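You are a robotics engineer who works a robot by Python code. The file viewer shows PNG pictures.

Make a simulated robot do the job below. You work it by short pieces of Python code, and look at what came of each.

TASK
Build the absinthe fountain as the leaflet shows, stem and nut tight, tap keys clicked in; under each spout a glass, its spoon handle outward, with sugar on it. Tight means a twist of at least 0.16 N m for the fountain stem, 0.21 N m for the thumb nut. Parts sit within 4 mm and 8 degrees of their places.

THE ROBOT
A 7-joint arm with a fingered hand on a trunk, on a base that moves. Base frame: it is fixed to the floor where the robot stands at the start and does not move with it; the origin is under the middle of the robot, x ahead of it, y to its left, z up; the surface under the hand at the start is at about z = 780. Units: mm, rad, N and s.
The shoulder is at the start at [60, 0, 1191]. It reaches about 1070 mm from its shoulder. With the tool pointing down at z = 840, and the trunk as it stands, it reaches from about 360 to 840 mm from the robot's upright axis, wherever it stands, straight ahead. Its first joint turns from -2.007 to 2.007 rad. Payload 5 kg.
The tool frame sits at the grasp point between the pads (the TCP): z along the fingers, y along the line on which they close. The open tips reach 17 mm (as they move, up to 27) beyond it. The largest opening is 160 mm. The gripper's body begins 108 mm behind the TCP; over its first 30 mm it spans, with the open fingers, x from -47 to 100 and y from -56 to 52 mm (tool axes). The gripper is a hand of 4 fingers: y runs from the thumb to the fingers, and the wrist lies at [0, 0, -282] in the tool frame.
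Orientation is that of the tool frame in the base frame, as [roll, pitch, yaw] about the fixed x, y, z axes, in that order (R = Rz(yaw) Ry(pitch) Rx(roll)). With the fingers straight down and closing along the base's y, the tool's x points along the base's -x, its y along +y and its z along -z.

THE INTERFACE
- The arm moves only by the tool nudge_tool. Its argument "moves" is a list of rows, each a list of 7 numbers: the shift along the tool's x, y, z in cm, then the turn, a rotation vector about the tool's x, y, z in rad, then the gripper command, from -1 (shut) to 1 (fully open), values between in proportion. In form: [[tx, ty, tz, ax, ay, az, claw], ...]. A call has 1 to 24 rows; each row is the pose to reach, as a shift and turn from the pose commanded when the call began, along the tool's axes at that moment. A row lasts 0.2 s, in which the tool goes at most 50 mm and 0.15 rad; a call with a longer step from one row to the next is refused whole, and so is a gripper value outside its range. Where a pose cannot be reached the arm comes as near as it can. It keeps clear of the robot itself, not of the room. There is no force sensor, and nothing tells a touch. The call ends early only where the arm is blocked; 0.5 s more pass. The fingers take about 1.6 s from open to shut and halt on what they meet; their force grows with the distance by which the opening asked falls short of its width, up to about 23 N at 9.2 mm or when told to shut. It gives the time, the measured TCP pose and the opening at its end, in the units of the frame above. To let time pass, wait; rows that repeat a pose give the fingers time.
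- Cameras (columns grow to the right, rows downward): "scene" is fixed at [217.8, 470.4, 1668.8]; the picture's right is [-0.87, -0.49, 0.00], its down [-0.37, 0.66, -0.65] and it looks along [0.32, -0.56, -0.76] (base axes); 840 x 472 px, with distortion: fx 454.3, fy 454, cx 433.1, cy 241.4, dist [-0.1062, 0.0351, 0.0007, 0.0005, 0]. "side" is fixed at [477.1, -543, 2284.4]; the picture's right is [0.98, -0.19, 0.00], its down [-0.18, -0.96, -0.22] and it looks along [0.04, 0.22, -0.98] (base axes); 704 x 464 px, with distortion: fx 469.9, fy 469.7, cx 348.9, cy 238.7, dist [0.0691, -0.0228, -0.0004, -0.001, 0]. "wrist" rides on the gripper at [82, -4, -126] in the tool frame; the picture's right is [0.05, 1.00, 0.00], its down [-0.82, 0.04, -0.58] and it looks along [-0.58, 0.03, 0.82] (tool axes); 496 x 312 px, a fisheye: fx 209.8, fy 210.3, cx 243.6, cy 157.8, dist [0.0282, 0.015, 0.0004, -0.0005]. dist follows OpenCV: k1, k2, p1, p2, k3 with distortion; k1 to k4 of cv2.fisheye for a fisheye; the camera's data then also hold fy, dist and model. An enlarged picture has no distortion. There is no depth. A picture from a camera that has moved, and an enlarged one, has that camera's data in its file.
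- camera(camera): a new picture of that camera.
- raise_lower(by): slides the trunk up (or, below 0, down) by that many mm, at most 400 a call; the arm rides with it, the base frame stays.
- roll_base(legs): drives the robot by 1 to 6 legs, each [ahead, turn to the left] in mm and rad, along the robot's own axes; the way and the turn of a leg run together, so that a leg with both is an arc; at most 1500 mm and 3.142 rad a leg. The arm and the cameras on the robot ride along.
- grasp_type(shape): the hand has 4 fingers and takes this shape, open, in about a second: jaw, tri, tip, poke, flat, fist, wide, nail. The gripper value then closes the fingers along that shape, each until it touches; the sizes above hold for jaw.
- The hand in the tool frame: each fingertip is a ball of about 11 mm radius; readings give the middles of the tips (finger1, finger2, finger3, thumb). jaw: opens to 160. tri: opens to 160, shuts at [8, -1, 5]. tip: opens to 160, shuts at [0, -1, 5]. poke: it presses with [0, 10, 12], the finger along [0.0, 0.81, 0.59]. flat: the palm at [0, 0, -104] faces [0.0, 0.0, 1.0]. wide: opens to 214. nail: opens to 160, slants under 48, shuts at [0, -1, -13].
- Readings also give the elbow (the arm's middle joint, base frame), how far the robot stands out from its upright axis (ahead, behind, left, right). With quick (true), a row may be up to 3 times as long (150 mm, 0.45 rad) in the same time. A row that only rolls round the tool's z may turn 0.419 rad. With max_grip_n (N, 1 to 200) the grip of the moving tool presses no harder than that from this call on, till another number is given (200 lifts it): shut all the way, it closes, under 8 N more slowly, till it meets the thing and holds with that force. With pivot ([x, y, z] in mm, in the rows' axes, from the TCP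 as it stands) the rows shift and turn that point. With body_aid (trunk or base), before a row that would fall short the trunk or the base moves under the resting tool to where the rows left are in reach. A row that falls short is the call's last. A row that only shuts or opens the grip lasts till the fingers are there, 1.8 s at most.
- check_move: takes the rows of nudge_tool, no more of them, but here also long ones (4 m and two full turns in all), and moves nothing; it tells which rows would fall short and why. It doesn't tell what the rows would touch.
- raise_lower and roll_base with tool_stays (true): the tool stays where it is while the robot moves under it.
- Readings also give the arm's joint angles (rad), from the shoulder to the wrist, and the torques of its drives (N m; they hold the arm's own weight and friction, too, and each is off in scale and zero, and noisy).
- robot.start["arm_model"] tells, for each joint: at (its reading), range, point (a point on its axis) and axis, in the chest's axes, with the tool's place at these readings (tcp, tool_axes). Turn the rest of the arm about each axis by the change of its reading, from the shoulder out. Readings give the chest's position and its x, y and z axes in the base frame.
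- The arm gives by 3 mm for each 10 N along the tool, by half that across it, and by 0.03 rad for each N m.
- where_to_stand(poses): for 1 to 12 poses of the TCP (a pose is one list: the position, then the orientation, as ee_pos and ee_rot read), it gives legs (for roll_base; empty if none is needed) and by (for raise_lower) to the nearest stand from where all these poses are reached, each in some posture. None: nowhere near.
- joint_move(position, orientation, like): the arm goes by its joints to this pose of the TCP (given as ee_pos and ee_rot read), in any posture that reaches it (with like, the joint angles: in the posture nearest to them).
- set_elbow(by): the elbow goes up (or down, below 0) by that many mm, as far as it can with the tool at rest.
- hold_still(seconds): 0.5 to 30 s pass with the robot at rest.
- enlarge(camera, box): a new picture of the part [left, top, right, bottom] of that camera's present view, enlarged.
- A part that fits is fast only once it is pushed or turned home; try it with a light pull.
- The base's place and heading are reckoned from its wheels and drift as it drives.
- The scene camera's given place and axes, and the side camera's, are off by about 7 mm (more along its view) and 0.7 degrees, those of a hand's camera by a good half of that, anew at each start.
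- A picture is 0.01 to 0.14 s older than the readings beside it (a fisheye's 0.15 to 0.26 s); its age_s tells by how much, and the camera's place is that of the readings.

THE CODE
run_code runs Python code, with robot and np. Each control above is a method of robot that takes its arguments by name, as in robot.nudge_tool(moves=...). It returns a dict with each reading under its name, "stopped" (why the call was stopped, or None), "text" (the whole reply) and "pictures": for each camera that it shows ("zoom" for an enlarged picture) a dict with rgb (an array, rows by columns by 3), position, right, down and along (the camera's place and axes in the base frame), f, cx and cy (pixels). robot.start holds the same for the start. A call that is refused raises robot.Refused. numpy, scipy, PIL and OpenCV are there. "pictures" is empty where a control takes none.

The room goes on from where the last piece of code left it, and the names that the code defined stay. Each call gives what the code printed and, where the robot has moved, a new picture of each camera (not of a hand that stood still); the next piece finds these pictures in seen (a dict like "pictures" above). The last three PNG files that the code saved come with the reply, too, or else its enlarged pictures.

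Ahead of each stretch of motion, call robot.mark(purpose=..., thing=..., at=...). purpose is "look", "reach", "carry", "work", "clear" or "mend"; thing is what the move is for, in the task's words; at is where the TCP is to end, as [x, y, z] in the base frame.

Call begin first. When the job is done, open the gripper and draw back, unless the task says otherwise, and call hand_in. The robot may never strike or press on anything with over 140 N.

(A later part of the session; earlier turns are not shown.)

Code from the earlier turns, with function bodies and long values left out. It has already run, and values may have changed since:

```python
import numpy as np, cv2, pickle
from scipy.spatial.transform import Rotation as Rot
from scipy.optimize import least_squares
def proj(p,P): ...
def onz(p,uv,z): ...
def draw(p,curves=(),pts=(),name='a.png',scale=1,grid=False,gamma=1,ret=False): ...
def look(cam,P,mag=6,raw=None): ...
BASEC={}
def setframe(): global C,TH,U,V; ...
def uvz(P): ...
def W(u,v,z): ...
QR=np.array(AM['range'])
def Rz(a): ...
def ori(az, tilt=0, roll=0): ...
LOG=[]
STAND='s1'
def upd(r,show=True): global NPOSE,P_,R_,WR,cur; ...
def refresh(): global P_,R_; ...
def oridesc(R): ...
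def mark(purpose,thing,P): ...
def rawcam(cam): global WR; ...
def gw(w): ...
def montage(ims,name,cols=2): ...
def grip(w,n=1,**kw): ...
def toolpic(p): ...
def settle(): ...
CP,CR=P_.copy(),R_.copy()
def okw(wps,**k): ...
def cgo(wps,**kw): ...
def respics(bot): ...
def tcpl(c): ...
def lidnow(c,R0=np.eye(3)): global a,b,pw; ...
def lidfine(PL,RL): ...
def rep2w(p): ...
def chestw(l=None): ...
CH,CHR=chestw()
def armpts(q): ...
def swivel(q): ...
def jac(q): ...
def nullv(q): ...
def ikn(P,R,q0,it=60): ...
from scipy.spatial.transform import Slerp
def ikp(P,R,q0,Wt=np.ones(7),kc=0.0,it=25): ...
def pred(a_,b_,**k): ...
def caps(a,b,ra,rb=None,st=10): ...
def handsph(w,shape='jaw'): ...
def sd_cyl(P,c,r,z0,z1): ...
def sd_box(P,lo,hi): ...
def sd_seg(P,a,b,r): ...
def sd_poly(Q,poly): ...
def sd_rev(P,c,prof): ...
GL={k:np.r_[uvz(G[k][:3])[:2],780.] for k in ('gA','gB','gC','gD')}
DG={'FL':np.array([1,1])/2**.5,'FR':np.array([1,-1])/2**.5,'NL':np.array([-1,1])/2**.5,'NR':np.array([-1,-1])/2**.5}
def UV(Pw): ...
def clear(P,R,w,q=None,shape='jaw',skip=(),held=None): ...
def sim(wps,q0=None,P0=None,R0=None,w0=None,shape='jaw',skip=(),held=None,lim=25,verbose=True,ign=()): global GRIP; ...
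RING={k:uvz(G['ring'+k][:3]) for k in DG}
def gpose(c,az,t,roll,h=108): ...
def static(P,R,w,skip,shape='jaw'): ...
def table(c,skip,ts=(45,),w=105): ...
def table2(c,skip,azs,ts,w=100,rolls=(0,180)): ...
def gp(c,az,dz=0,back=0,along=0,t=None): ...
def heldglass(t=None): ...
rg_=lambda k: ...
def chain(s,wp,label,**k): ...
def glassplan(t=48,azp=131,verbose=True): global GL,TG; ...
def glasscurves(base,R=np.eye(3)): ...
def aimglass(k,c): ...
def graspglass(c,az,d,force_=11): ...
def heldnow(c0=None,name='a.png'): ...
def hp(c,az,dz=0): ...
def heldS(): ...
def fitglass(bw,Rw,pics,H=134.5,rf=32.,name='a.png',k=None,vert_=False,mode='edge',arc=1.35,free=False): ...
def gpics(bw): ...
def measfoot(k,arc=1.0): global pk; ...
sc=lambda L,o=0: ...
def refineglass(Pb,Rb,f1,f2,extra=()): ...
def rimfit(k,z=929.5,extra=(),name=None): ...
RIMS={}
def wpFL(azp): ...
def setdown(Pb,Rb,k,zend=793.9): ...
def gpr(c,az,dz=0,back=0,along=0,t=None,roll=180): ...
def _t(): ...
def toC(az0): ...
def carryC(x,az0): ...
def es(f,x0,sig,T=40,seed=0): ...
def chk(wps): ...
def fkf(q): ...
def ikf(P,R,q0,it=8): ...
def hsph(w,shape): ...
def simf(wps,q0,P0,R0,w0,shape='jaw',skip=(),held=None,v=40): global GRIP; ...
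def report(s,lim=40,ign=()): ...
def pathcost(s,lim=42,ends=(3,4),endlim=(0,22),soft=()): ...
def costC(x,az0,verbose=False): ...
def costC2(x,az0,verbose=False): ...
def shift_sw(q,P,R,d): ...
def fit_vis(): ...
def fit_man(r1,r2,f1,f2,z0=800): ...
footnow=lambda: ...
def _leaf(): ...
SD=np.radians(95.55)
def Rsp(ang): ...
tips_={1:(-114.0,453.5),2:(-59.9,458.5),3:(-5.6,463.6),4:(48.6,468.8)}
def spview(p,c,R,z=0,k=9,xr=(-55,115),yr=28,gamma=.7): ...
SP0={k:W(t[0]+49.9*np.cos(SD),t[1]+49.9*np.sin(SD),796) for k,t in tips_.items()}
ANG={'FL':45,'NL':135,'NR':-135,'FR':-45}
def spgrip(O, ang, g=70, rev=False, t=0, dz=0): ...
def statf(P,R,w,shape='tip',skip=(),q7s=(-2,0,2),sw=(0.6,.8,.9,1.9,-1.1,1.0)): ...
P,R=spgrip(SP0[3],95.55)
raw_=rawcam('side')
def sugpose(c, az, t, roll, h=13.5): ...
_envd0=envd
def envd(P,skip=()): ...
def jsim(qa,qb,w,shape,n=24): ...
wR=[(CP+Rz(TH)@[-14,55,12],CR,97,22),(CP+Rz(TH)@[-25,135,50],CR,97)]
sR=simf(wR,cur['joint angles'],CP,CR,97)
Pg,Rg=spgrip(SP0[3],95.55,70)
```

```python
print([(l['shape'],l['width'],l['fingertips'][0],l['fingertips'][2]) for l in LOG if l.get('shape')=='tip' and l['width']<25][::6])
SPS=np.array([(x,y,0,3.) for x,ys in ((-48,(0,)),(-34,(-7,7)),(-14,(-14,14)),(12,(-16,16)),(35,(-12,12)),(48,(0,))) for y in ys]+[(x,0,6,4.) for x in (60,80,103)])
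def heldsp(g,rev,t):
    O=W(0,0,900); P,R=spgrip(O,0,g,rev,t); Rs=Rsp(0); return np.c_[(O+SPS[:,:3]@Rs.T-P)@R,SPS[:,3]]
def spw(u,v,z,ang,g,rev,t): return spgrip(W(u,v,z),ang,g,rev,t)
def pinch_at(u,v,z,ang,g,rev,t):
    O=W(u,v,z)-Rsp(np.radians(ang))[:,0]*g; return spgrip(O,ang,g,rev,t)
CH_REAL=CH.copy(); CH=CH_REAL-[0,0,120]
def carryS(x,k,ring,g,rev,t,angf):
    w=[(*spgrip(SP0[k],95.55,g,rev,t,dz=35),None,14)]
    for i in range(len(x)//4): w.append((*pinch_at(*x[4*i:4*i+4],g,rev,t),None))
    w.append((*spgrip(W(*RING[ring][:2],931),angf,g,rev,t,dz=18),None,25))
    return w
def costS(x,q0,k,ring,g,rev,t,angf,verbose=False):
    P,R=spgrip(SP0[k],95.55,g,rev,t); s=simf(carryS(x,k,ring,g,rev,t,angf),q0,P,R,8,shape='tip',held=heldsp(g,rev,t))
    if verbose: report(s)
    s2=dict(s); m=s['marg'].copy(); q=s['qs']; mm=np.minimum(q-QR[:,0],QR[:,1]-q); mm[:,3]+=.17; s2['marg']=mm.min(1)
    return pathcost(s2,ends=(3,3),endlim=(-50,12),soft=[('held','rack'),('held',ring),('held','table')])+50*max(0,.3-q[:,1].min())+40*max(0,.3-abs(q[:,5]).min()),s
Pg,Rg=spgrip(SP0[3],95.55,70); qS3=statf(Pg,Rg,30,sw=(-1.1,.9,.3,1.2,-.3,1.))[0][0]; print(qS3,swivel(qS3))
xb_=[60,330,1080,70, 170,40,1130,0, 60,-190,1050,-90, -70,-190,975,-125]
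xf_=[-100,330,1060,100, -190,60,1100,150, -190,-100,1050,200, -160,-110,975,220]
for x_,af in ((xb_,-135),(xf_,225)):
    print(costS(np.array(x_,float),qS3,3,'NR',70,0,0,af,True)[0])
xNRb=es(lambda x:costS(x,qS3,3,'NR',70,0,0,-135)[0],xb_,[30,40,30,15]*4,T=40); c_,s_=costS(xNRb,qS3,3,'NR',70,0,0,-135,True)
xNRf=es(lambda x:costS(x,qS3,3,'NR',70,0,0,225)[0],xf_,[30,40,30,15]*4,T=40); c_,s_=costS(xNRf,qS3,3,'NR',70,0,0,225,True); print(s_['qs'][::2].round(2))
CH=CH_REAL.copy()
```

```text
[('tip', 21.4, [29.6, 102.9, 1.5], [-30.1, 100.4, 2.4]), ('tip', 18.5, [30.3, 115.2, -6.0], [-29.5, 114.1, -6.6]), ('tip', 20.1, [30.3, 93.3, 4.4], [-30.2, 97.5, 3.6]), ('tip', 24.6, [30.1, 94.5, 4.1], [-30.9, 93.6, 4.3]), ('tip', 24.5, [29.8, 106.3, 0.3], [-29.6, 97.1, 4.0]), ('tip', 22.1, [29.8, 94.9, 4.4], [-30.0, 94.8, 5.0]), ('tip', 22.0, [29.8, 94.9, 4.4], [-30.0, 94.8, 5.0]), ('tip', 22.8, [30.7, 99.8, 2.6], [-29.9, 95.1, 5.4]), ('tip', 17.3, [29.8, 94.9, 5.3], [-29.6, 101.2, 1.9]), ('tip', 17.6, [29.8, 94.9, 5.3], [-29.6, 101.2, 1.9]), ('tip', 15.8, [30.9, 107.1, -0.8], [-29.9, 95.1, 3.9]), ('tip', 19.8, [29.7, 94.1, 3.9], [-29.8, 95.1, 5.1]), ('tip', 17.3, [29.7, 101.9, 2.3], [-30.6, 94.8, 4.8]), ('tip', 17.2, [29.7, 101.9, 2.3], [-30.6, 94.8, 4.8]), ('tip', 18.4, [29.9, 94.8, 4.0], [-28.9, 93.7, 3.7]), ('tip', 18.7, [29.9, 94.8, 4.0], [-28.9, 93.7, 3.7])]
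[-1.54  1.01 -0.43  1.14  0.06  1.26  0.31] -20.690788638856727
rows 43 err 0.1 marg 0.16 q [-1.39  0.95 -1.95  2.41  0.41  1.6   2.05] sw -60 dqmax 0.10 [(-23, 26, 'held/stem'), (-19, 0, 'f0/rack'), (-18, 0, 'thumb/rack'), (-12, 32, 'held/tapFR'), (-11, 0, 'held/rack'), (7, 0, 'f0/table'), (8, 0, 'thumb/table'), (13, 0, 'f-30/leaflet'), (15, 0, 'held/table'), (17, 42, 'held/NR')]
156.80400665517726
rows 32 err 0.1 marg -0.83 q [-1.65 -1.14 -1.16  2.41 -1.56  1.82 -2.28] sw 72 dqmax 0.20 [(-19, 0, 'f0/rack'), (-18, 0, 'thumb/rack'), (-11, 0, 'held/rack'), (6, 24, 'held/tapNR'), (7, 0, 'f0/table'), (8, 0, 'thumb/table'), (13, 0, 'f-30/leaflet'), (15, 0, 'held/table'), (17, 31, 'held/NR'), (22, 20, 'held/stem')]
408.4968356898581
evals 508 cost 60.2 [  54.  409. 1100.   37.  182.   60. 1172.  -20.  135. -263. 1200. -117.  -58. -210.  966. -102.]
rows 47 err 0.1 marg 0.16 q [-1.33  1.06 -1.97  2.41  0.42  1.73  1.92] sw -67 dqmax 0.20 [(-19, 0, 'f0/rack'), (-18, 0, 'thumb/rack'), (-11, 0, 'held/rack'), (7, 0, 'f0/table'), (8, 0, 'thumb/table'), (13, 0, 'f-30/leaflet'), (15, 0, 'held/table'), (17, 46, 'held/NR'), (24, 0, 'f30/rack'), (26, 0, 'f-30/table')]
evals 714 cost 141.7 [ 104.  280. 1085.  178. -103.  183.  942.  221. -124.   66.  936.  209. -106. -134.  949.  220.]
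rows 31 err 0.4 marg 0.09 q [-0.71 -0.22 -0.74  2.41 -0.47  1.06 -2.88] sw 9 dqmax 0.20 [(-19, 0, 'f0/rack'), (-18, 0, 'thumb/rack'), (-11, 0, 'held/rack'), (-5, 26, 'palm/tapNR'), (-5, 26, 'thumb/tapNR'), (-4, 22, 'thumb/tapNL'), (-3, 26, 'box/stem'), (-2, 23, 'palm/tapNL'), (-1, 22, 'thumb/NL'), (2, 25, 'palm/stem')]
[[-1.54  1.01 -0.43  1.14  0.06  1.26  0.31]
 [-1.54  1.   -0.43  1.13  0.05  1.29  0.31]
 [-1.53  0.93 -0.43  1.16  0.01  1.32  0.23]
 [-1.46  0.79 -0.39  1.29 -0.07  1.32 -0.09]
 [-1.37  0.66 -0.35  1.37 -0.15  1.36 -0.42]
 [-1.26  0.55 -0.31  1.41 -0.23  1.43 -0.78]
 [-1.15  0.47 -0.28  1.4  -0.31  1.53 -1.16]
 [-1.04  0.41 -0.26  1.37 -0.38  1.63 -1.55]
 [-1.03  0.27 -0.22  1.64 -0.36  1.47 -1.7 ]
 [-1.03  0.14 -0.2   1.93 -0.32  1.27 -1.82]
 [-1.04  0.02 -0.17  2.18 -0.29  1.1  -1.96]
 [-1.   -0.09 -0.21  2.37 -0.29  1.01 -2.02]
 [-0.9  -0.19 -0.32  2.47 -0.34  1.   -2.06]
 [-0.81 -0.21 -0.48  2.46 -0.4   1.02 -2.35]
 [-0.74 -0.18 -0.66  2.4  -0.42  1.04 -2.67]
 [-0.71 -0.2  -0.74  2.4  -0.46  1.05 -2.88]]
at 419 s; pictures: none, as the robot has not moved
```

```python
CH=CH_REAL-[0,0,120]
def set_sw(q,P,R,tg):
    for _ in range(200):
        d=tg-swivel(q)
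        if abs(d)<.7: break
        n=nullv(q); q1=ikf(P,R,q+n*.02)[0]; sg=np.sign(swivel(q1)-swivel(q)); q=ikf(P,R,q+n*sg*np.sign(d)*min(.05,abs(d)*.02))[0]
    return q
SOFT=[(p,k) for p in ('held','f0','thumb','f30','f-30') for k in ('rack','table')]+[('f-30','leaflet')]
def costS(x,q0,k,ring,g,rev,t,angf,verbose=False):
    P,R=spgrip(SP0[k],95.55,g,rev,t); s=simf(carryS(x,k,ring,g,rev,t,angf),q0,P,R,8,shape='tip',held=heldsp(g,rev,t))
    if verbose: report(s,45,ign=SOFT)
    s2=dict(s); q=s['qs']; mm=np.minimum(q-QR[:,0],QR[:,1]-q); mm[:,3]+=.15; s2['marg']=mm.min(1)
    return pathcost(s2,lim=40,ends=(3,3),endlim=(-50,12),soft=SOFT+[('held',ring)])+50*max(0,.3-q[:,1].min())+40*max(0,.3-abs(q[:,5]).min()),s
for sw in (10,30,45):
    q_=set_sw(qS3,Pg,Rg,sw); print('sw',sw,q_.round(2))
    for x_,af in ((xNRb,-135),(xf_,225)): print(costS(np.array(x_,float),q_,3,'NR',70,0,0,af,True)[0])
q35=set_sw(qS3,Pg,Rg,35)
xNRf=es(lambda x:costS(x,q35,3,'NR',70,0,0,225)[0],xf_,[30,40,30,15]*4,T=40); c_,s_=costS(xNRf,q35,3,'NR',70,0,0,225,True); print(s_['qs'][::2].round(2))
xNRb=es(lambda x:costS(x,q35,3,'NR',70,0,0,-135)[0],xNRb,[30,40,30,15]*4,T=40); c_,s_=costS(xNRb,q35,3,'NR',70,0,0,-135,True)
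CH=CH_REAL.copy()
```

```text
sw 10 [-1.21  0.98  0.2   1.14 -0.53  1.22  0.64]
rows 47 err 0.5 marg -0.39 q [-0.66 -0.21 -0.7   2.41 -0.45  1.05  3.39] sw 9 dqmax 0.23 [(17, 46, 'held/NR'), (29, 46, 'f0/NR'), (30, 46, 'thumb/NR'), (31, 0, 'f30/leaflet'), (38, 46, 'box/tapNR'), (40, 20, 'cam/wall'), (42, 18, 'f-30/stem'), (42, 24, 'held/stem'), (42, 43, 'held/tapNR')]
162.16454171971967
rows 32 err 0.1 marg -0.38 q [-1.3  -0.52 -1.16  2.41 -0.9   1.22 -2.53] sw 32 dqmax 0.20 [(6, 24, 'held/tapNR'), (17, 31, 'held/NR'), (22, 20, 'held/stem'), (25, 16, 'held/tapNL'), (28, 28, 'f30/chest'), (29, 31, 'f0/NR'), (30, 31, 'thumb/NR'), (31, 0, 'f30/leaflet'), (38, 31, 'box/tapNR')]
278.533388416512
sw 30 [-1.    1.05  0.6   1.14 -0.95  1.31  0.81]
rows 47 err 0.4 marg -0.23 q [-0.02 -0.16 -0.11  2.41 -0.3   1.04  3.23] sw 1 dqmax 0.20 [(17, 46, 'held/NR'), (29, 46, 'f0/NR'), (30, 46, 'thumb/NR'), (31, 0, 'f30/leaflet'), (38, 46, 'box/tapNR'), (40, 20, 'cam/wall'), (42, 18, 'f-30/stem'), (42, 24, 'held/stem'), (42, 43, 'held/tapNR')]
138.86220599949144
rows 32 err 0.2 marg -0.25 q [-0.61 -0.2  -0.65  2.41 -0.44  1.05 -2.91] sw 8 dqmax 0.28 [(6, 24, 'held/tapNR'), (17, 31, 'held/NR'), (22, 20, 'held/stem'), (25, 16, 'held/tapNL'), (28, 28, 'f30/chest'), (29, 31, 'f0/NR'), (30, 31, 'thumb/NR'), (31, 0, 'f30/leaflet'), (38, 31, 'box/tapNR')]
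242.72343424239352
sw 45 [-0.89  1.15  0.87  1.14 -1.25  1.42  0.88]
rows 47 err 0.5 marg -0.13 q [ 0.5  -0.17  0.37  2.41 -0.2   1.04  3.13] sw -4 dqmax 0.20 [(17, 46, 'held/NR'), (29, 46, 'f0/NR'), (30, 46, 'thumb/NR'), (31, 0, 'f30/leaflet'), (38, 46, 'box/tapNR'), (40, 20, 'cam/wall'), (42, 18, 'f-30/stem'), (42, 24, 'held/stem'), (42, 43, 'held/tapNR')]
125.95122644021544
rows 32 err 0.4 marg 0.10 q [ 1.41  1.31  2.02  2.41 -1.75  2.05 -2.3 ] sw 84 dqmax 0.32 [(6, 24, 'held/tapNR'), (17, 31, 'held/NR'), (22, 20, 'held/stem'), (25, 16, 'held/tapNL'), (28, 28, 'f30/chest'), (29, 31, 'f0/NR'), (30, 31, 'thumb/NR'), (31, 0, 'f30/leaflet'), (38, 31, 'box/tapNR')]
109.94999891557539
evals 551 cost 196.2 [-149.  373. 1169.   83. -177.  -29. 1090.  148. -163. -159. 1096.  173. -122. -209. 1003.  198.]
rows 36 err 0.2 marg -0.21 q [-0.62 -0.2  -0.66  2.41 -0.44  1.05 -2.91] sw 8 dqmax 0.26 [(17, 35, 'held/NR'), (29, 35, 'f0/NR'), (30, 35, 'thumb/NR'), (31, 0, 'f30/leaflet'), (31, 24, 'f-30/stem'), (32, 23, 'held/tapNR'), (33, 21, 'held/stem'), (38, 30, 'f-30/tapNR'), (38, 35, 'box/tapNR'), (39, 23, 'f-30/tapNL')]
[[-0.96  1.08  0.69  1.14 -1.05  1.34  0.84]
 [-0.96  1.07  0.7   1.13 -1.05  1.36  0.83]
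 [-0.94  1.    0.71  1.18 -1.03  1.4   0.82]
 [-0.85  0.82  0.77  1.36 -0.98  1.41  0.87]
 [-0.75  0.64  0.83  1.49 -0.91  1.45  0.88]
 [-0.64  0.47  0.89  1.57 -0.82  1.53  0.84]
 [-0.52  0.28  0.95  1.61 -0.72  1.63  0.74]
 [-0.39  0.09  0.97  1.63 -0.62  1.77  0.57]
 [-0.23 -0.18  0.84  1.81 -0.4   1.74  0.09]
 [-0.26 -0.34  0.61  1.99 -0.33  1.73 -0.36]
 [-0.3  -0.44  0.39  2.13 -0.36  1.71 -0.75]
 [-0.33 -0.5   0.17  2.23 -0.42  1.68 -1.12]
 [-0.35 -0.52 -0.05  2.29 -0.52  1.64 -1.48]
 [-0.37 -0.48 -0.28  2.25 -0.61  1.62 -1.89]
 [-0.41 -0.39 -0.49  2.18 -0.65  1.56 -2.29]
 [-0.48 -0.25 -0.66  2.21 -0.54  1.34 -2.57]
 [-0.53 -0.17 -0.72  2.26 -0.46  1.19 -2.78]
 [-0.59 -0.2  -0.68  2.37 -0.45  1.1  -2.87]
 [-0.62 -0.2  -0.66  2.41 -0.44  1.05 -2.91]]
evals 471 cost 131.5 [  54.  354. 1097.   49.  181.   64. 1164.  -21.  150. -255. 1197.  -99.  -56. -206.  974. -101.]
rows 45 err 0.2 marg -0.19 q [ 0.2  -0.16  0.09  2.41 -0.26  1.04  3.19] sw -1 dqmax 0.21 [(17, 44, 'held/NR'), (29, 44, 'f0/NR'), (30, 44, 'thumb/NR'), (31, 0, 'f30/leaflet'), (38, 44, 'box/tapNR'), (39, 41, 'held/tapNR'), (40, 21, 'cam/wall'), (40, 24, 'held/stem'), (41, 19, 'f-30/stem'), (41, 36, 'held/tapFR')]
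at 419 s; pictures: none, as the robot has not moved
```

```python
CH=CH_REAL.copy()
qS3=statf(Pg,Rg,30,sw=(-1.1,.9,.3,1.2,-.3,1.))[0][0]
x0_=[60,340,1080,75, 175,60,1120,10, 170,-120,1010,-35]
for sw in (0,15,30):
    q_=set_sw(qS3,Pg,Rg,sw); print('sw',sw,q_.round(2)); print(costS(np.array(x0_,float),q_,3,'FR',70,0,0,-45,True)[0])
q15=set_sw(qS3,Pg,Rg,15)
xFR=es(lambda x:costS(x,q15,3,'FR',70,0,0,-45)[0],x0_,[30,40,30,15]*3,T=40); c_,s_=costS(xFR,q15,3,'FR',70,0,0,-45,True); print(s_['qs'][::3].round(2))
P1_,R1_=spgrip(SP0[1],95.55,70); q1_=set_sw(statf(P1_,R1_,30,sw=(-1.1,.9,.3,1.2,-.3,1.))[0][0],P1_,R1_,15)
x1_=[-110,330,960,115, -100,180,965,133]
xNL=es(lambda x:costS(x,q1_,1,'NL',70,0,0,135)[0],x1_,[30,40,30,15]*2,T=25); c_,s_=costS(xNL,q1_,1,'NL',70,0,0,135,True); print(s_['qs'][::3].round(2))
```

```text
sw 0 [-1.32  1.16 -0.01  1.1  -0.27  1.03  0.6 ]
rows 31 err 0.2 marg 0.64 q [-0.58  0.68 -0.64  1.77  0.25  1.01  1.46] sw -22 dqmax 0.09 [(1, 21, 'held/stem'), (5, 26, 'held/tapFR'), (17, 30, 'held/FR'), (29, 30, 'f0/FR'), (30, 30, 'thumb/FR'), (31, 0, 'f30/leaflet'), (34, 22, 'held/tapFL'), (38, 30, 'box/tapFR'), (39, 21, 'cam/wall'), (39, 30, 'fore/stem')]
79.79133090924088
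sw 15 [-1.17  1.18  0.27  1.1  -0.61  1.06  0.76]
rows 31 err 0.5 marg 0.73 q [-0.31  0.6  -0.27  1.77 -0.03  0.93  1.7 ] sw -9 dqmax 0.09 [(1, 21, 'held/stem'), (5, 26, 'held/tapFR'), (17, 30, 'held/FR'), (29, 30, 'f0/FR'), (30, 30, 'thumb/FR'), (31, 0, 'f30/leaflet'), (34, 22, 'held/tapFL'), (38, 30, 'box/tapFR'), (39, 21, 'cam/wall')]
80.20896999182895
sw 30 [-1.04  1.23  0.54  1.1  -0.94  1.13  0.88]
rows 31 err 0.4 marg 0.76 q [-0.01  0.59  0.11  1.77 -0.33  0.92  1.94] sw 3 dqmax 0.09 [(1, 21, 'held/stem'), (5, 26, 'held/tapFR'), (17, 30, 'held/FR'), (29, 30, 'f0/FR'), (30, 30, 'thumb/FR'), (31, 0, 'f30/leaflet'), (34, 22, 'held/tapFL'), (38, 30, 'box/tapFR'), (39, 21, 'cam/wall')]
80.31012647333745
evals 690 cost 37.4 [ 112.  206. 1210.   13.  188.   -5. 1152.  -31.  175. -120.  978.  -62.]
rows 32 err 0.2 marg 0.65 q [-0.3   0.6  -0.26  1.77 -0.04  0.93  1.71] sw -9 dqmax 0.10 [(17, 31, 'held/FR'), (29, 31, 'f0/FR'), (30, 31, 'thumb/FR'), (31, 0, 'f30/leaflet'), (38, 29, 'held/tapFR'), (38, 31, 'box/tapFR'), (40, 19, 'f-30/stem'), (40, 22, 'cam/wall'), (41, 24, 'held/stem'), (41, 25, 'held/tapFL')]
[[-1.17  1.18  0.27  1.1  -0.61  1.06  0.76]
 [-1.17  1.13  0.28  1.12 -0.61  1.09  0.75]
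 [-1.07  0.92  0.25  1.34 -0.54  1.08  0.9 ]
 [-0.97  0.69  0.21  1.5  -0.47  1.13  1.04]
 [-0.88  0.52  0.14  1.57 -0.43  1.25  1.12]
 [-0.79  0.39  0.05  1.54 -0.44  1.44  1.18]
 [-0.71  0.34 -0.04  1.45 -0.47  1.62  1.24]
 [-0.59  0.39 -0.16  1.46 -0.39  1.55  1.44]
 [-0.48  0.48 -0.25  1.44 -0.3   1.47  1.63]
 [-0.42  0.58 -0.31  1.57 -0.13  1.21  1.86]
 [-0.33  0.62 -0.29  1.71 -0.04  0.99  1.81]]
evals 693 cost 35.2 [ -70.  242.  946.  143. -105.  151.  970.  134.]
rows 18 err 0.2 marg 0.04 q [-0.13  0.16  0.65  2.52 -0.34  0.58 -0.33] sw 5 dqmax 0.17 [(17, 17, 'held/NL'), (29, 17, 'f0/NL'), (30, 17, 'thumb/NL'), (38, 15, 'held/tapNL'), (38, 17, 'box/tapNL'), (40, 4, 'held/sugar'), (42, 0, 'held/tray'), (43, 17, 'held/stem')]
[[-1.26  1.04  0.29  1.41 -0.6   0.86  1.02]
 [-1.25  0.99  0.3   1.43 -0.6   0.9   1.01]
 [-1.09  0.81  0.36  1.71 -0.62  0.81  0.8 ]
 [-0.83  0.61  0.45  1.99 -0.63  0.74  0.46]
 [-0.5   0.44  0.58  2.18 -0.59  0.72 -0.01]
 [-0.19  0.2   0.66  2.41 -0.4   0.68 -0.29]
 [-0.13  0.16  0.65  2.52 -0.34  0.58 -0.33]]
at 419 s; pictures: none, as the robot has not moved
```

```python
wR=[(CP+Rz(TH)@[-14,55,14],CR,97,22),(CP+Rz(TH)@[-35,140,105],ori(-60,50,180),97)]
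sR=simf(wR,cur['joint angles'],CP,CR,97); report(sR,30)
PA=Pg+[0,0,95]
qb=set_sw(statf(PA,Rg,30,sw=(-1.1,.9,.3,1.2,-.3,1.))[0][0],PA,Rg,20); print(qb.round(2),swivel(qb)); jsim(sR['q'],qb,97,'jaw')
print(sorted([(round(v),k) for k,v in clear(PA,Rg,160,qb,'tip').items()])[:5])
```

```text
rows 9 err 0.4 marg 0.13 q [-1.08  0.56  0.45  2.14  2.73 -1.61  1.78] sw 13 dqmax 0.09 [(12, 0, 'thumb/NL'), (14, 0, 'cam/tapNL'), (14, 1, 'f30/NL'), (22, 0, 'f0/NL')]
[-1.1   1.04  0.39  1.14 -0.73  1.21  0.75] 19.402223397528807
dev 187 [[-116.0, 220.0, 997.0], [-37.0, 360.0, 964.0], [5.0, 510.0, 965.0], [-2.0, 639.0, 984.0], [-42.0, 719.0, 995.0], [-85.0, 739.0, 980.0], [-96.0, 706.0, 945.0], [-61.0, 637.0, 911.0]]
rows 24 err 0.0 marg 9.00 q [-1.1   1.04  0.39  1.14 -0.73  1.21  0.75] sw 19 dqmax 3.46 [(70, 22, 'f-30/rack'), (74, 22, 'f0/rack'), (74, 23, 'f30/rack'), (75, 23, 'thumb/rack'), (85, 0, 'f30/chest'), (89, 0, 'f0/chest'), (90, 4, 'f-30/sugar'), (94, 0, 'f-30/chest'), (96, 22, 'f-30/table'), (100, 23, 'f0/table')]
[(60, ('f-30', 'leaflet'))]
at 419 s; pictures: none, as the robot has not moved
```

```python
qb=set_sw(qb,PA,Rg,8); jsim(sR['q'],qb,97,'jaw'); print(okw(wR))
mark('clear','glass',wR[-1][0])
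grip(97,max_grip_n=200)
cgo(wR)
RIMS['NL']=rimfit('NL',name='a.png')
jsim(np.array(cur['joint angles']),qb,97,'jaw')
```

```text
dev 162 [[-116.0, 220.0, 997.0], [-36.0, 350.0, 963.0], [14.0, 491.0, 962.0], [20.0, 615.0, 978.0], [-10.0, 698.0, 986.0], [-50.0, 726.0, 972.0], [-69.0, 700.0, 939.0], [-49.0, 636.0, 909.0]]
rows 24 err 0.0 marg 9.00 q [-1.22  1.01  0.17  1.14 -0.5   1.18  0.65] sw 8 dqmax 3.22 [(70, 21, 'f-30/rack'), (74, 22, 'f0/rack'), (75, 23, 'f30/rack'), (76, 23, 'thumb/rack'), (85, 0, 'f30/chest'), (89, 0, 'f0/chest'), (89, 5, 'f-30/sugar'), (94, 0, 'f-30/chest'), (96, 21, 'f-30/table'), (100, 1, 'f30/NL')]
(True, 'every row is in reach')
t 420.5 stop None uvz [-81.   82.5 893.8] ori z=[ 0.208 -0.661 -0.721] ydir=-165.3 yz=-0.046 w 95.0 
  q [-0.826, 0.679, 0.305, 2.306, 2.368, -1.194, 1.862] tau [-1.75, -19.05, -0.52, -4.17, -0.35, -1.34, -0.09]
  cmd [-81.4  79.7 892.1] err [0.4 2.8 1.7] [ 0.004  0.001 -0.002] rows 1 tips [-0.6, 58.7, 5.8] [-0.5, -61.2, 4.0]
t 422.8 stop None uvz [-115.7  222.9  996.9] ori z=[ 0.378 -0.666 -0.643] ydir=-150.3 yz=0.002 w 95.9 
  q [-1.089, 0.564, 0.447, 2.135, 2.735, -1.613, 1.773] tau [-1.93, -18.62, 0.04, -6.89, -0.64, -1.38, -0.13]
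  cmd [-116.4  219.7  997.1] err [ 0.6  3.3 -0.2] [-0.001  0.002 -0.005] rows 9 tips [-0.6, 58.7, 5.8] [-0.5, -61.2, 4.0]
NL rim [-77.64  79.83 929.32] 0.63
dev 163 [[-116.0, 221.0, 998.0], [-35.0, 351.0, 964.0], [15.0, 492.0, 963.0], [21.0, 616.0, 979.0], [-9.0, 699.0, 987.0], [-49.0, 727.0, 973.0], [-69.0, 701.0, 940.0], [-49.0, 637.0, 909.0]]
rows 24 err 0.0 marg 9.00 q [-1.22  1.01  0.17  1.14 -0.5   1.18  0.65] sw 8 dqmax 3.23 [(70, 21, 'f-30/rack'), (74, 22, 'f0/rack'), (75, 23, 'f30/rack'), (76, 23, 'thumb/rack'), (87, 0, 'f30/chest'), (90, 0, 'f0/chest'), (90, 5, 'f-30/sugar'), (96, 0, 'f-30/chest'), (96, 22, 'f-30/table'), (101, 1, 'f30/NL')]
at 423 s; pictures: scene, wrist, side, a.png
```

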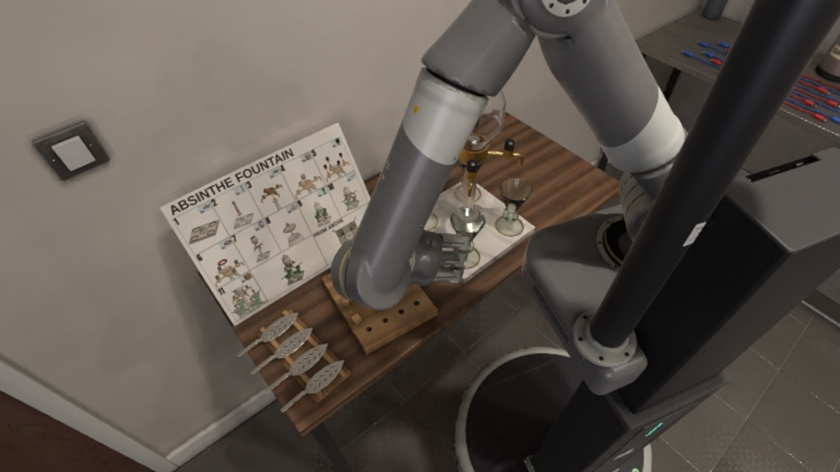

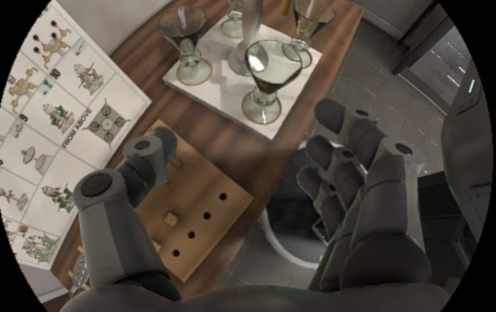

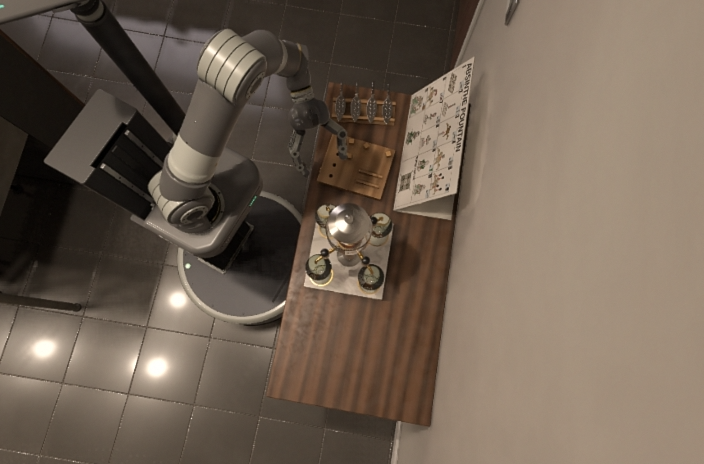

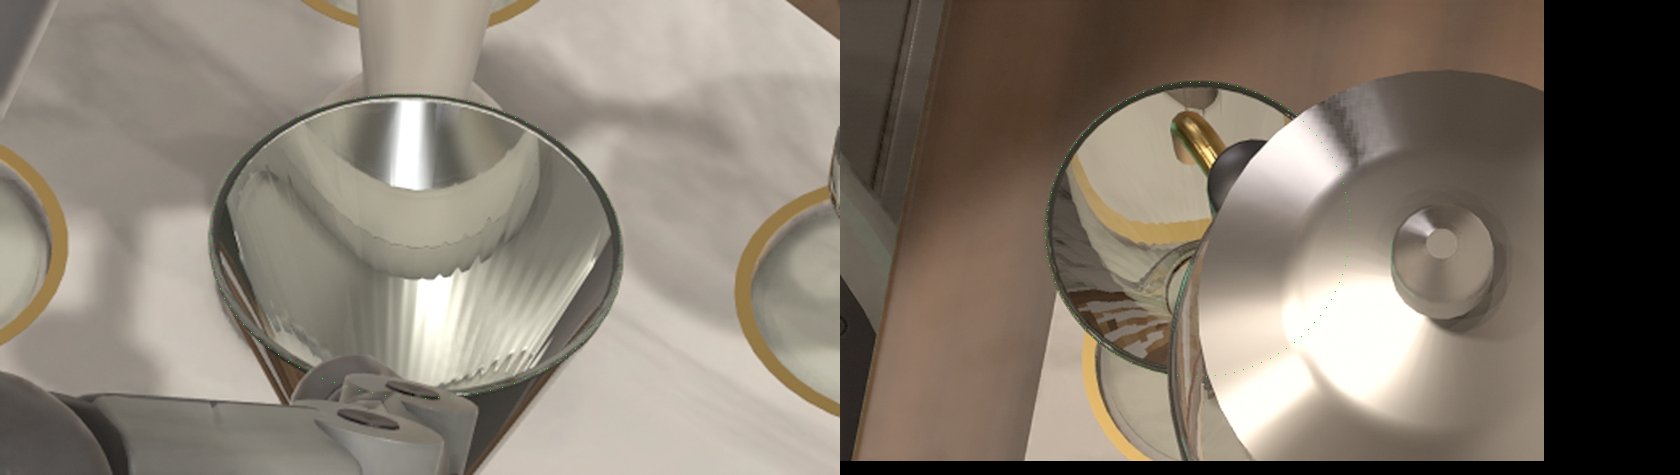

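```python
mark('reach','spoon',Pg)
r_=robot.joint_move(position=[float(x) for x in PA],orientation=[float(x) for x in Rot.from_matrix(Rg).as_euler('xyz')],like=[float(x) for x in qb])
upd(r_); CP,CR=PA.copy(),Rg.copy(); print(uvz(P_)-uvz(PA),r_['text'][:200])
if not r_['stopped'] and np.linalg.norm(P_-PA)<6:
    upd(robot.grasp_type(shape='tip')); GRIP=1
```

```text
t 429.1 stop None uvz [-28.7 591.6 901.9] ori z=[-0.004  0.002 -1.   ] ydir=6.4 yz=-0.004 w 95.9 
  q [-1.232, 1.016, 0.188, 1.141, -0.508, 1.175, 0.661] tau [-0.96, -32.48, -0.16, -12.86, -0.12, -0.22, -0.06]
[-12.505   8.595  -0.3  ] time_s: 429.1
ee_pos: [711.1, 285.0, 901.9]
ee_rot: [-3.138, -0.002, 1.306]
width: 95.9
shape: jaw
fingertips: [[30.3, 59.2, 6.1], [-0.6, 58.7, 5.8], [-30.6, 59.0, 7.2], [-0.5, -61.2, 4.0]]
joint angl
at 429 s; pictures: scene, wrist, side
```

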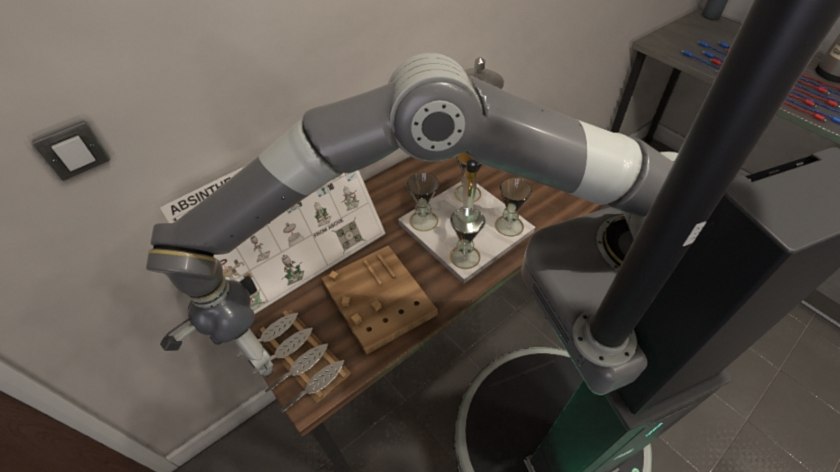

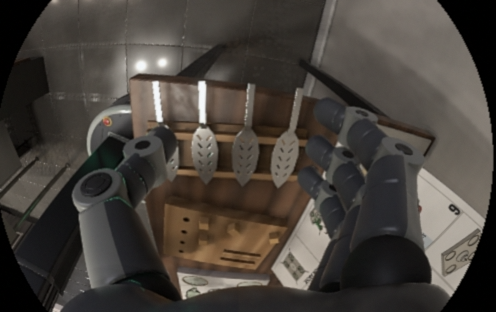

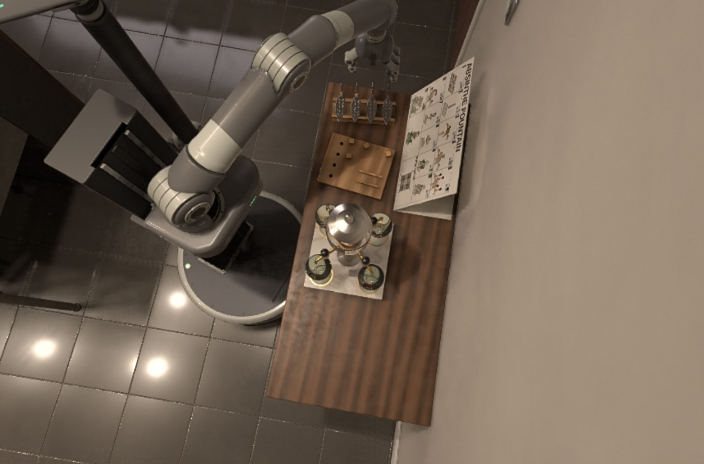

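```python
print([ (l['time_s'],l['robot x, y, heading'],l['chest axes'][0],l['chest position']) for l in LOG[-14:]])
settle(); print(uvz(P_),cur['time_s'],cur['joint angles'])
r_=robot.check_move(moves=[[0,0,0,0,0,0,gw(97)]]); print(r_['text'])
ft=np.array(r_['fingertips at the last pose, as now bent (base frame)']); print(UV(ft)); print(UV(P_+np.array(cur['fingertips'])@R_.T))
```

```text
[(412.0, [96.4, -82.9, -0.711], [0.755, -0.6557, -0.0001], [96.2, -82.0, 1190.8]), (413.5, [96.4, -82.9, -0.711], [0.755, -0.6557, 0.0001], [96.0, -81.9, 1190.8]), (414.0, [96.4, -82.9, -0.711], [0.755, -0.6557, 0.0], [96.0, -82.0, 1190.8]), (414.9, [96.4, -82.9, -0.711], [0.755, -0.6557, -0.0002], [96.3, -81.9, 1190.8]), (415.4, [96.4, -82.9, -0.711], [0.755, -0.6557, -0.0001], [96.1, -82.0, 1190.8]), (416.3, [96.4, -82.9, -0.711], [0.755, -0.6557, -0.0001], [96.1, -82.1, 1190.8]), (416.8, [96.4, -82.9, -0.711], [0.755, -0.6557, -0.0001], [96.1, -82.0, 1190.8]), (417.3, [96.4, -82.9, -0.711], [0.755, -0.6557, -0.0001], [96.2, -81.9, 1190.8]), (417.8, [96.4, -82.9, -0.711], [0.755, -0.6557, -0.0001], [96.1, -82.0, 1190.8]), (418.6, [96.4, -82.9, -0.711], [0.755, -0.6557, -0.0002], [96.1, -82.2, 1190.9]), (419.1, [96.4, -82.9, -0.711], [0.755, -0.6557, 0.0], [96.0, -82.1, 1190.8]), (420.5, [96.3, -82.8, -0.711], [0.755, -0.6557, 0.0], [96.0, -82.0, 1190.8]), (422.8, [96.4, -82.9, -0.711], [0.755, -0.6557, 0.0], [96.3, -82.4, 1191.9]), (429.1, [96.4, -82.9, -0.711], [0.755, -0.6557, -0.0001], [96.0, -82.6, 1190.6])]
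[-28.855 591.463 902.1  ] 429.6 [-1.232, 1.014, 0.188, 1.141, -0.508, 1.175, 0.661]
every row is in reach
fingertips at the last pose, as now bent (base frame): [[776.0, 299.0, 896.0], [769.0, 270.0, 896.0], [761.0, 241.0, 895.0], [653.0, 300.0, 898.0]]
[[ 39.188 618.969 896.   ]
 [ 42.787 589.354 896.   ]
 [ 45.449 559.389 895.   ]
 [-76.374 576.831 898.   ]]
[[ 26.616 628.156 896.056]
 [ 29.544 597.39  896.263]
 [ 33.166 567.612 894.773]
 [-89.626 584.195 898.135]]
at 430 s; pictures: scene, wrist, side
```

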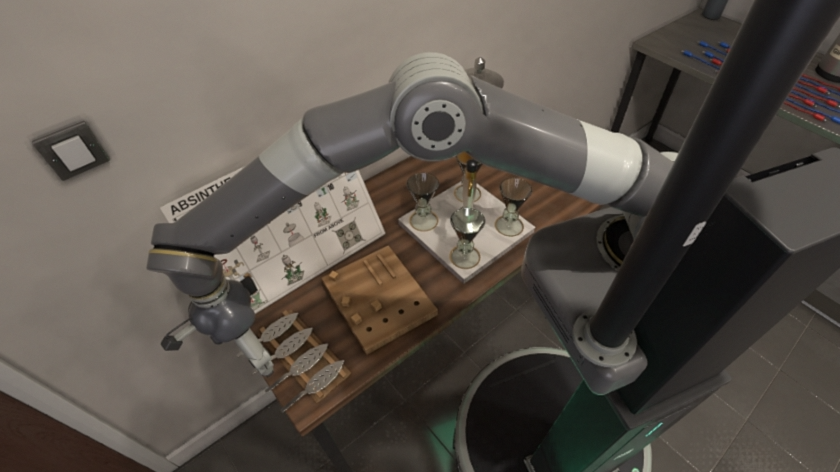

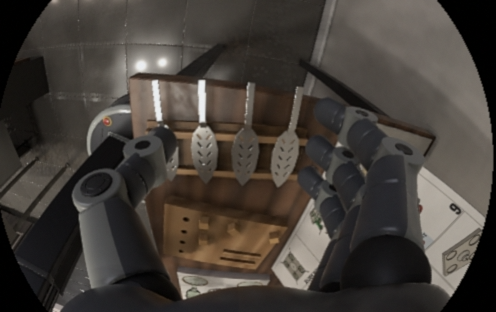

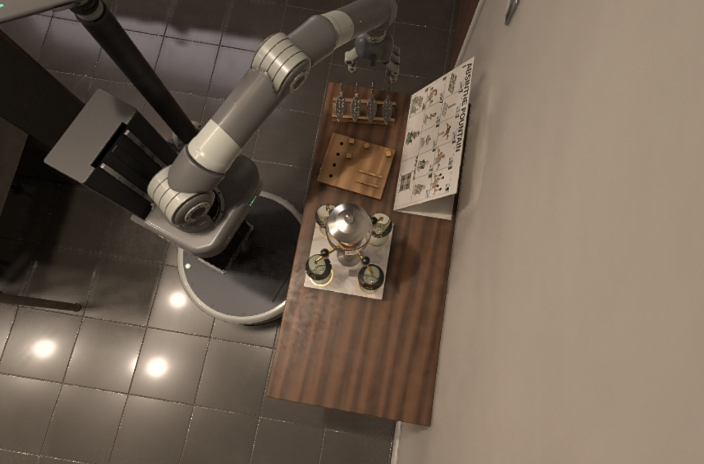

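```python
b_=BASEC[STAND]; CP=Rz(b_[2])@PA+[b_[0],b_[1],0]; CR=Rz(b_[2])@Rg; print(b_,uvz(CP))
upd(robot.grasp_type(shape='tip')); GRIP=1
BL=[(-49.7,0),(-35.5,8.8),(-14.4,16),(12.6,18),(34.8,14),(47.4,5)]
SEG=[((a[0],s*a[1],0),(b[0],s*b[1],0)) for s in (1,-1) for a,b in zip(BL[:-1],BL[1:])]+[((55.5,s*4,7),(106.1,s*4,7)) for s in (1,-1)]+[((106.1,-4,7),(106.1,4,7))]
def segpts(segs,st=2.5):
    A=[];T=[]
    for a,b in segs:
        a,b=np.array(a,float),np.array(b,float); n=max(2,int(np.linalg.norm(b-a)/st))
        for t in (np.arange(n)+.5)/n: A.append(a+t*(b-a)); T.append((b-a)/np.linalg.norm(b-a))
    return np.array(A),np.array(T)
SPA,SPT=segpts(SEG)
from scipy.ndimage import gaussian_filter,map_coordinates
def edgefit(pics,O,R,A=None,T=None,ws=(4,2.2,1.2),sig=(3,3,3,.1,.1,.1),masks=None,verbose=True):
    # ws: search half-widths in mm; sig: prior sigmas (object axes); returns O,R
    A=SPA if A is None else A; T=SPT if T is None else T; x=np.zeros(6); sig=np.array(sig,float)
    ims_=[gaussian_filter(np.log(p['rgb'].astype(float)+12),(1.2,1.2,0)) for p in pics]
    ps=lambda x:(O+R@x[:3],R@Rot.from_rotvec(x[3:]).as_matrix())
    for w in ws:
        o,r=ps(x); obs=[]
        for j,(p,im) in enumerate(zip(pics,ims_)):
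            X=o+A@r.T; uv=proj(p,X); t=proj(p,X+T@r.T)-uv; t/=np.linalg.norm(t,axis=1)[:,None]; n=np.c_[-t[:,1],t[:,0]]
            sc=p['f']/np.linalg.norm(o-np.array(p['position'])); wp=w*sc; s=np.arange(-wp,wp+.01,.5)
            Q=uv[:,None]+s[None,:,None]*n[:,None]; prof=np.stack([np.mean([map_coordinates(im[...,c],[Q[...,1]+d*t[:,1:2],Q[...,0]+d*t[:,0:1]],order=1,mode='nearest') for d in (-2,0,2)],0) for c in range(3)],-1)
            g=np.linalg.norm(np.gradient(prof,axis=1),axis=2); g2=g*np.exp(-(s/wp)**2*.7); i=g2.argmax(1); gm=g[np.arange(len(i)),i]
            ok=(gm>.008)&(i>0)&(i<len(s)-1)&(uv[:,0]>3)&(uv[:,1]>3)&(uv[:,0]<im.shape[1]-4)&(uv[:,1]<im.shape[0]-4)
            if masks and masks[j] is not None: ok&=masks[j](A,uv)
            obs.append((p,np.where(ok)[0],(uv+s[i][:,None]*n)[ok],n[ok],sc))
        def res(x):
            o,r=ps(x); return np.concatenate([((proj(p,o+A[i]@r.T)-q)*n).sum(1)/sc/.3 for p,i,q,n,sc in obs if len(i)]+[x/sig])
        s_=least_squares(res,x,loss='cauchy',f_scale=max(1,w/2),x_scale=[1,1,1,.01,.01,.01]); x=s_.x
    if verbose: print('dx',x[:3].round(2),'drot',np.degrees(x[3:]).round(1),'n',[len(o_[1]) for o_ in obs],'inl',(abs(s_.fun[:-6])<1.3).mean().round(2))
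    return ps(x)
def spdraw(p,O,R,**k): return draw(p,[O+SPA@R.T],ret=True,gamma=.75,**k)
def spdesc(O,R):
    r=Rz(-TH)@R; return 'O %s head %.1f pitch(handle up) %.1f roll %.1f'%(uvz(O).round(1),np.degrees(np.arctan2(r[1,0],r[0,0])),np.degrees(np.arcsin(r[2,0])),np.degrees(np.arcsin(r[2,1])))
def wristpic(P,mag):
    tp=toolpic(look('wrist',P,mag)); p=dict(tp)
    p['position']=P_+R_@np.array(tp['position'])
    for k in ('right','down','along'): p[k]=R_@np.array(tp[k])
    return p
def aimspoon(k):
    O=SP0[k]; R=Rsp(SD); pw=wristpic(O+R[:,0]*30,3.0)
    o,r=edgefit([pw],O,R,sig=(3,3,.5,.005,.005,.03)); print(spdesc(o,r))
    montage([spdraw(pw,o,r,scale=1.8)],'a.png',1); return o,r
o3,r3=aimspoon(3)
```

```text
[-3.001 -0.637  0.018] [-28.205 591.546 902.2  ]
t 430.5 stop None uvz [-28.9 591.5 902.1] ori z=[-0.001  0.003 -1.   ] ydir=6.4 yz=-0.001 w 159.7 
  q [-1.232, 1.014, 0.188, 1.141, -0.508, 1.175, 0.663] tau [-1.77, -32.69, -0.37, -12.08, -0.38, -0.12, -0.01]
dx [-1.1   2.48  5.08] drot [-0.  -0.8  0. ] n [121] inl 0.97
O [-12.8 511.9 801.1] head 95.6 pitch(handle up) 0.8 roll -0.0
at 431 s; pictures: scene, wrist, side, a.png
```

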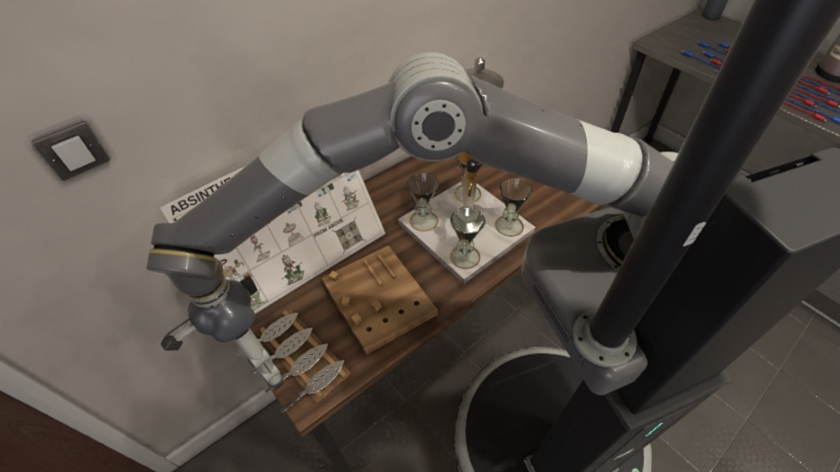

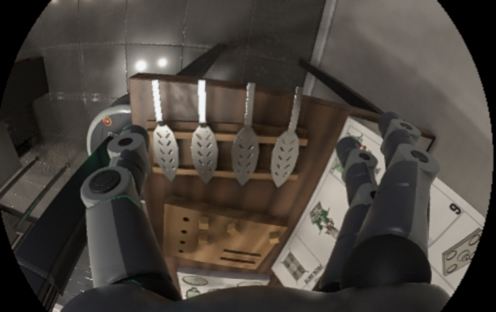

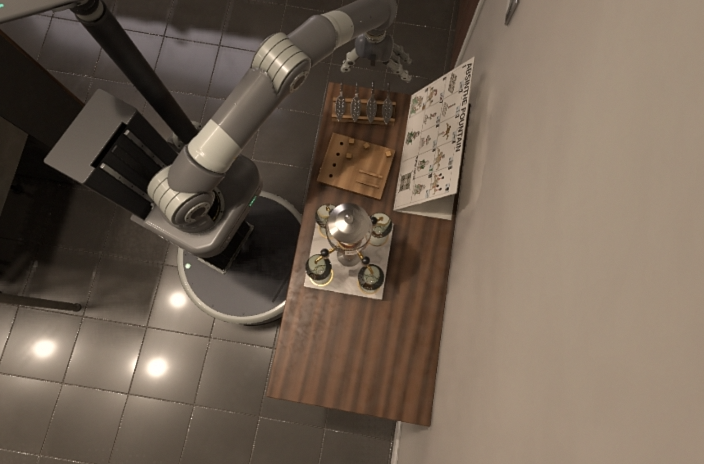

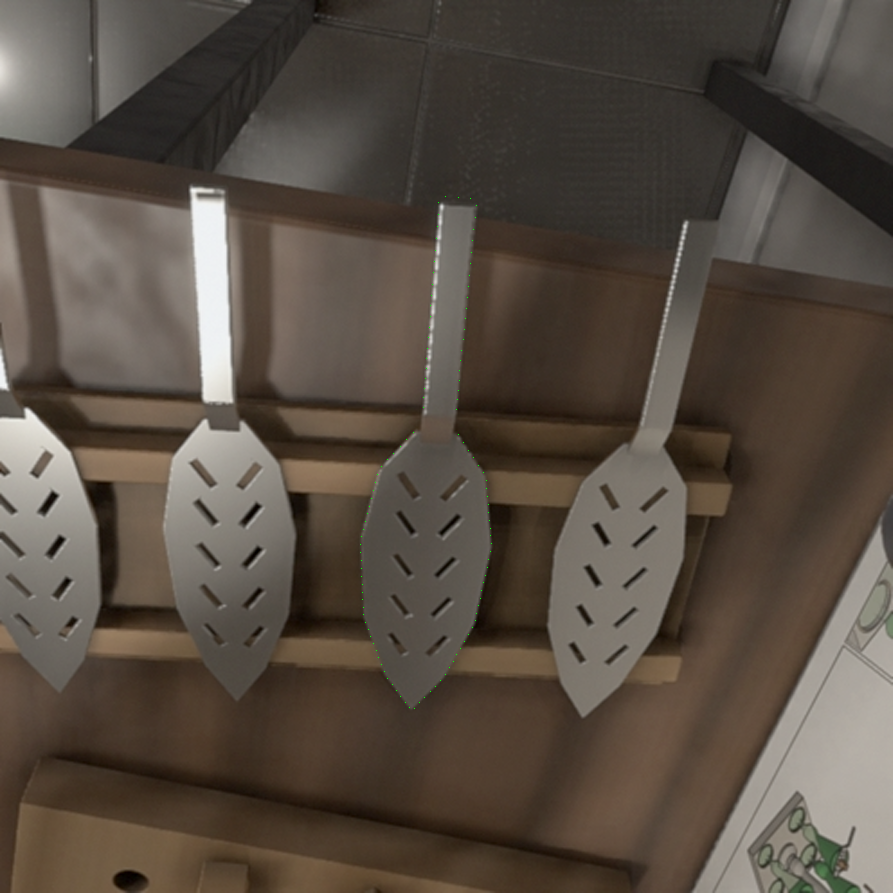

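```python
def edgefit(pics,O,R,A=None,T=None,ws=(4,2.2,1.2),sig=(3,3,3,.1,.1,.1),masks=None,verbose=True):
    A=SPA if A is None else A; T=SPT if T is None else T; x=np.zeros(6); sig=np.array(sig,float)
    ims_=[gaussian_filter(np.log(p['rgb'].astype(float)+12),(1.2,1.2,0)) for p in pics]
    ps=lambda x:(O+R@x[:3],R@Rot.from_rotvec(x[3:]).as_matrix())
    for w in ws:
        o,r=ps(x); obs=[]
        for j,(p,im) in enumerate(zip(pics,ims_)):
            X=o+A@r.T; uv=proj(p,X); t=proj(p,X+T@r.T)-uv; t/=np.linalg.norm(t,axis=1)[:,None]; n=np.c_[-t[:,1],t[:,0]]
            sc=p['f']/np.linalg.norm(o-np.array(p['position'])); wp=w*sc; s=np.arange(-wp,wp+.01,.5)
            Q=uv[:,None]+s[None,:,None]*n[:,None]; prof=np.stack([np.mean([map_coordinates(im[...,c],[Q[...,1]+d*t[:,1:2],Q[...,0]+d*t[:,0:1]],order=1,mode='nearest') for d in (-2,0,2)],0) for c in range(3)],-1)
            g=np.linalg.norm(np.gradient(prof,axis=1),axis=2); g2=g*np.exp(-(s/wp)**2*.7); i=g2.argmax(1); gm=g[np.arange(len(i)),i]
            ok=(gm>.008)&(i>0)&(i<len(s)-1)&(uv[:,0]>3)&(uv[:,1]>3)&(uv[:,0]<im.shape[1]-4)&(uv[:,1]<im.shape[0]-4)
            if masks and masks[j] is not None: ok&=masks[j](A,uv)
            obs.append((p,np.where(ok)[0],(uv+s[i][:,None]*n)[ok],n[ok],sc))
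        fs=max(1,w/1.5)
        def raw(x):
            o,r=ps(x); return np.concatenate([((proj(p,o+A[i]@r.T)-q)*n).sum(1)/sc/.3 for p,i,q,n,sc in obs if len(i)])
        def res(x):
            e=raw(x); return np.r_[.5*np.sign(e)*fs*np.sqrt(np.log1p((e/fs)**2)),x/sig]
        x=least_squares(res,x,x_scale=[1,1,1,.01,.01,.01]).x
    if verbose: print('dx',x[:3].round(2),'drot',np.degrees(x[3:]).round(1),'n',[len(o_[1]) for o_ in obs],'inl',(abs(raw(x))<1.3).mean().round(2))
    return ps(x)
LEFT=[1,2,3,4]
def aimspoon(k,mag=2.2,use=None):
    O=SP0[k]; R=Rsp(SD); pw=wristpic(O+R[:,0]*30,mag); use=use or LEFT
    A=np.vstack([SPA+(SP0[j]-O)@R for j in use]); T=np.vstack([SPT]*len(use))
    o,r=edgefit([pw],O,R,A,T,sig=(3,3,3,.008,.008,.01)); print(spdesc(o,r),'handle offset',(Rz(-TH)@(o+r@[70,0,7]-O-R@[70,0,7])).round(1))
    montage([draw(pw,[o+A@r.T],ret=True,gamma=.75,scale=2.4)],'a.png',1); return o,r
o3,r3=aimspoon(3)
```

```text
dx [-3.85  2.27  1.02] drot [-0.1  0.4  0.1] n [484] inl 0.89
O [-12.3 509.2 797. ] head 95.6 pitch(handle up) -0.4 roll -0.1 handle offset [-2.  -4.   0.5]
at 431 s; pictures: a.png
```

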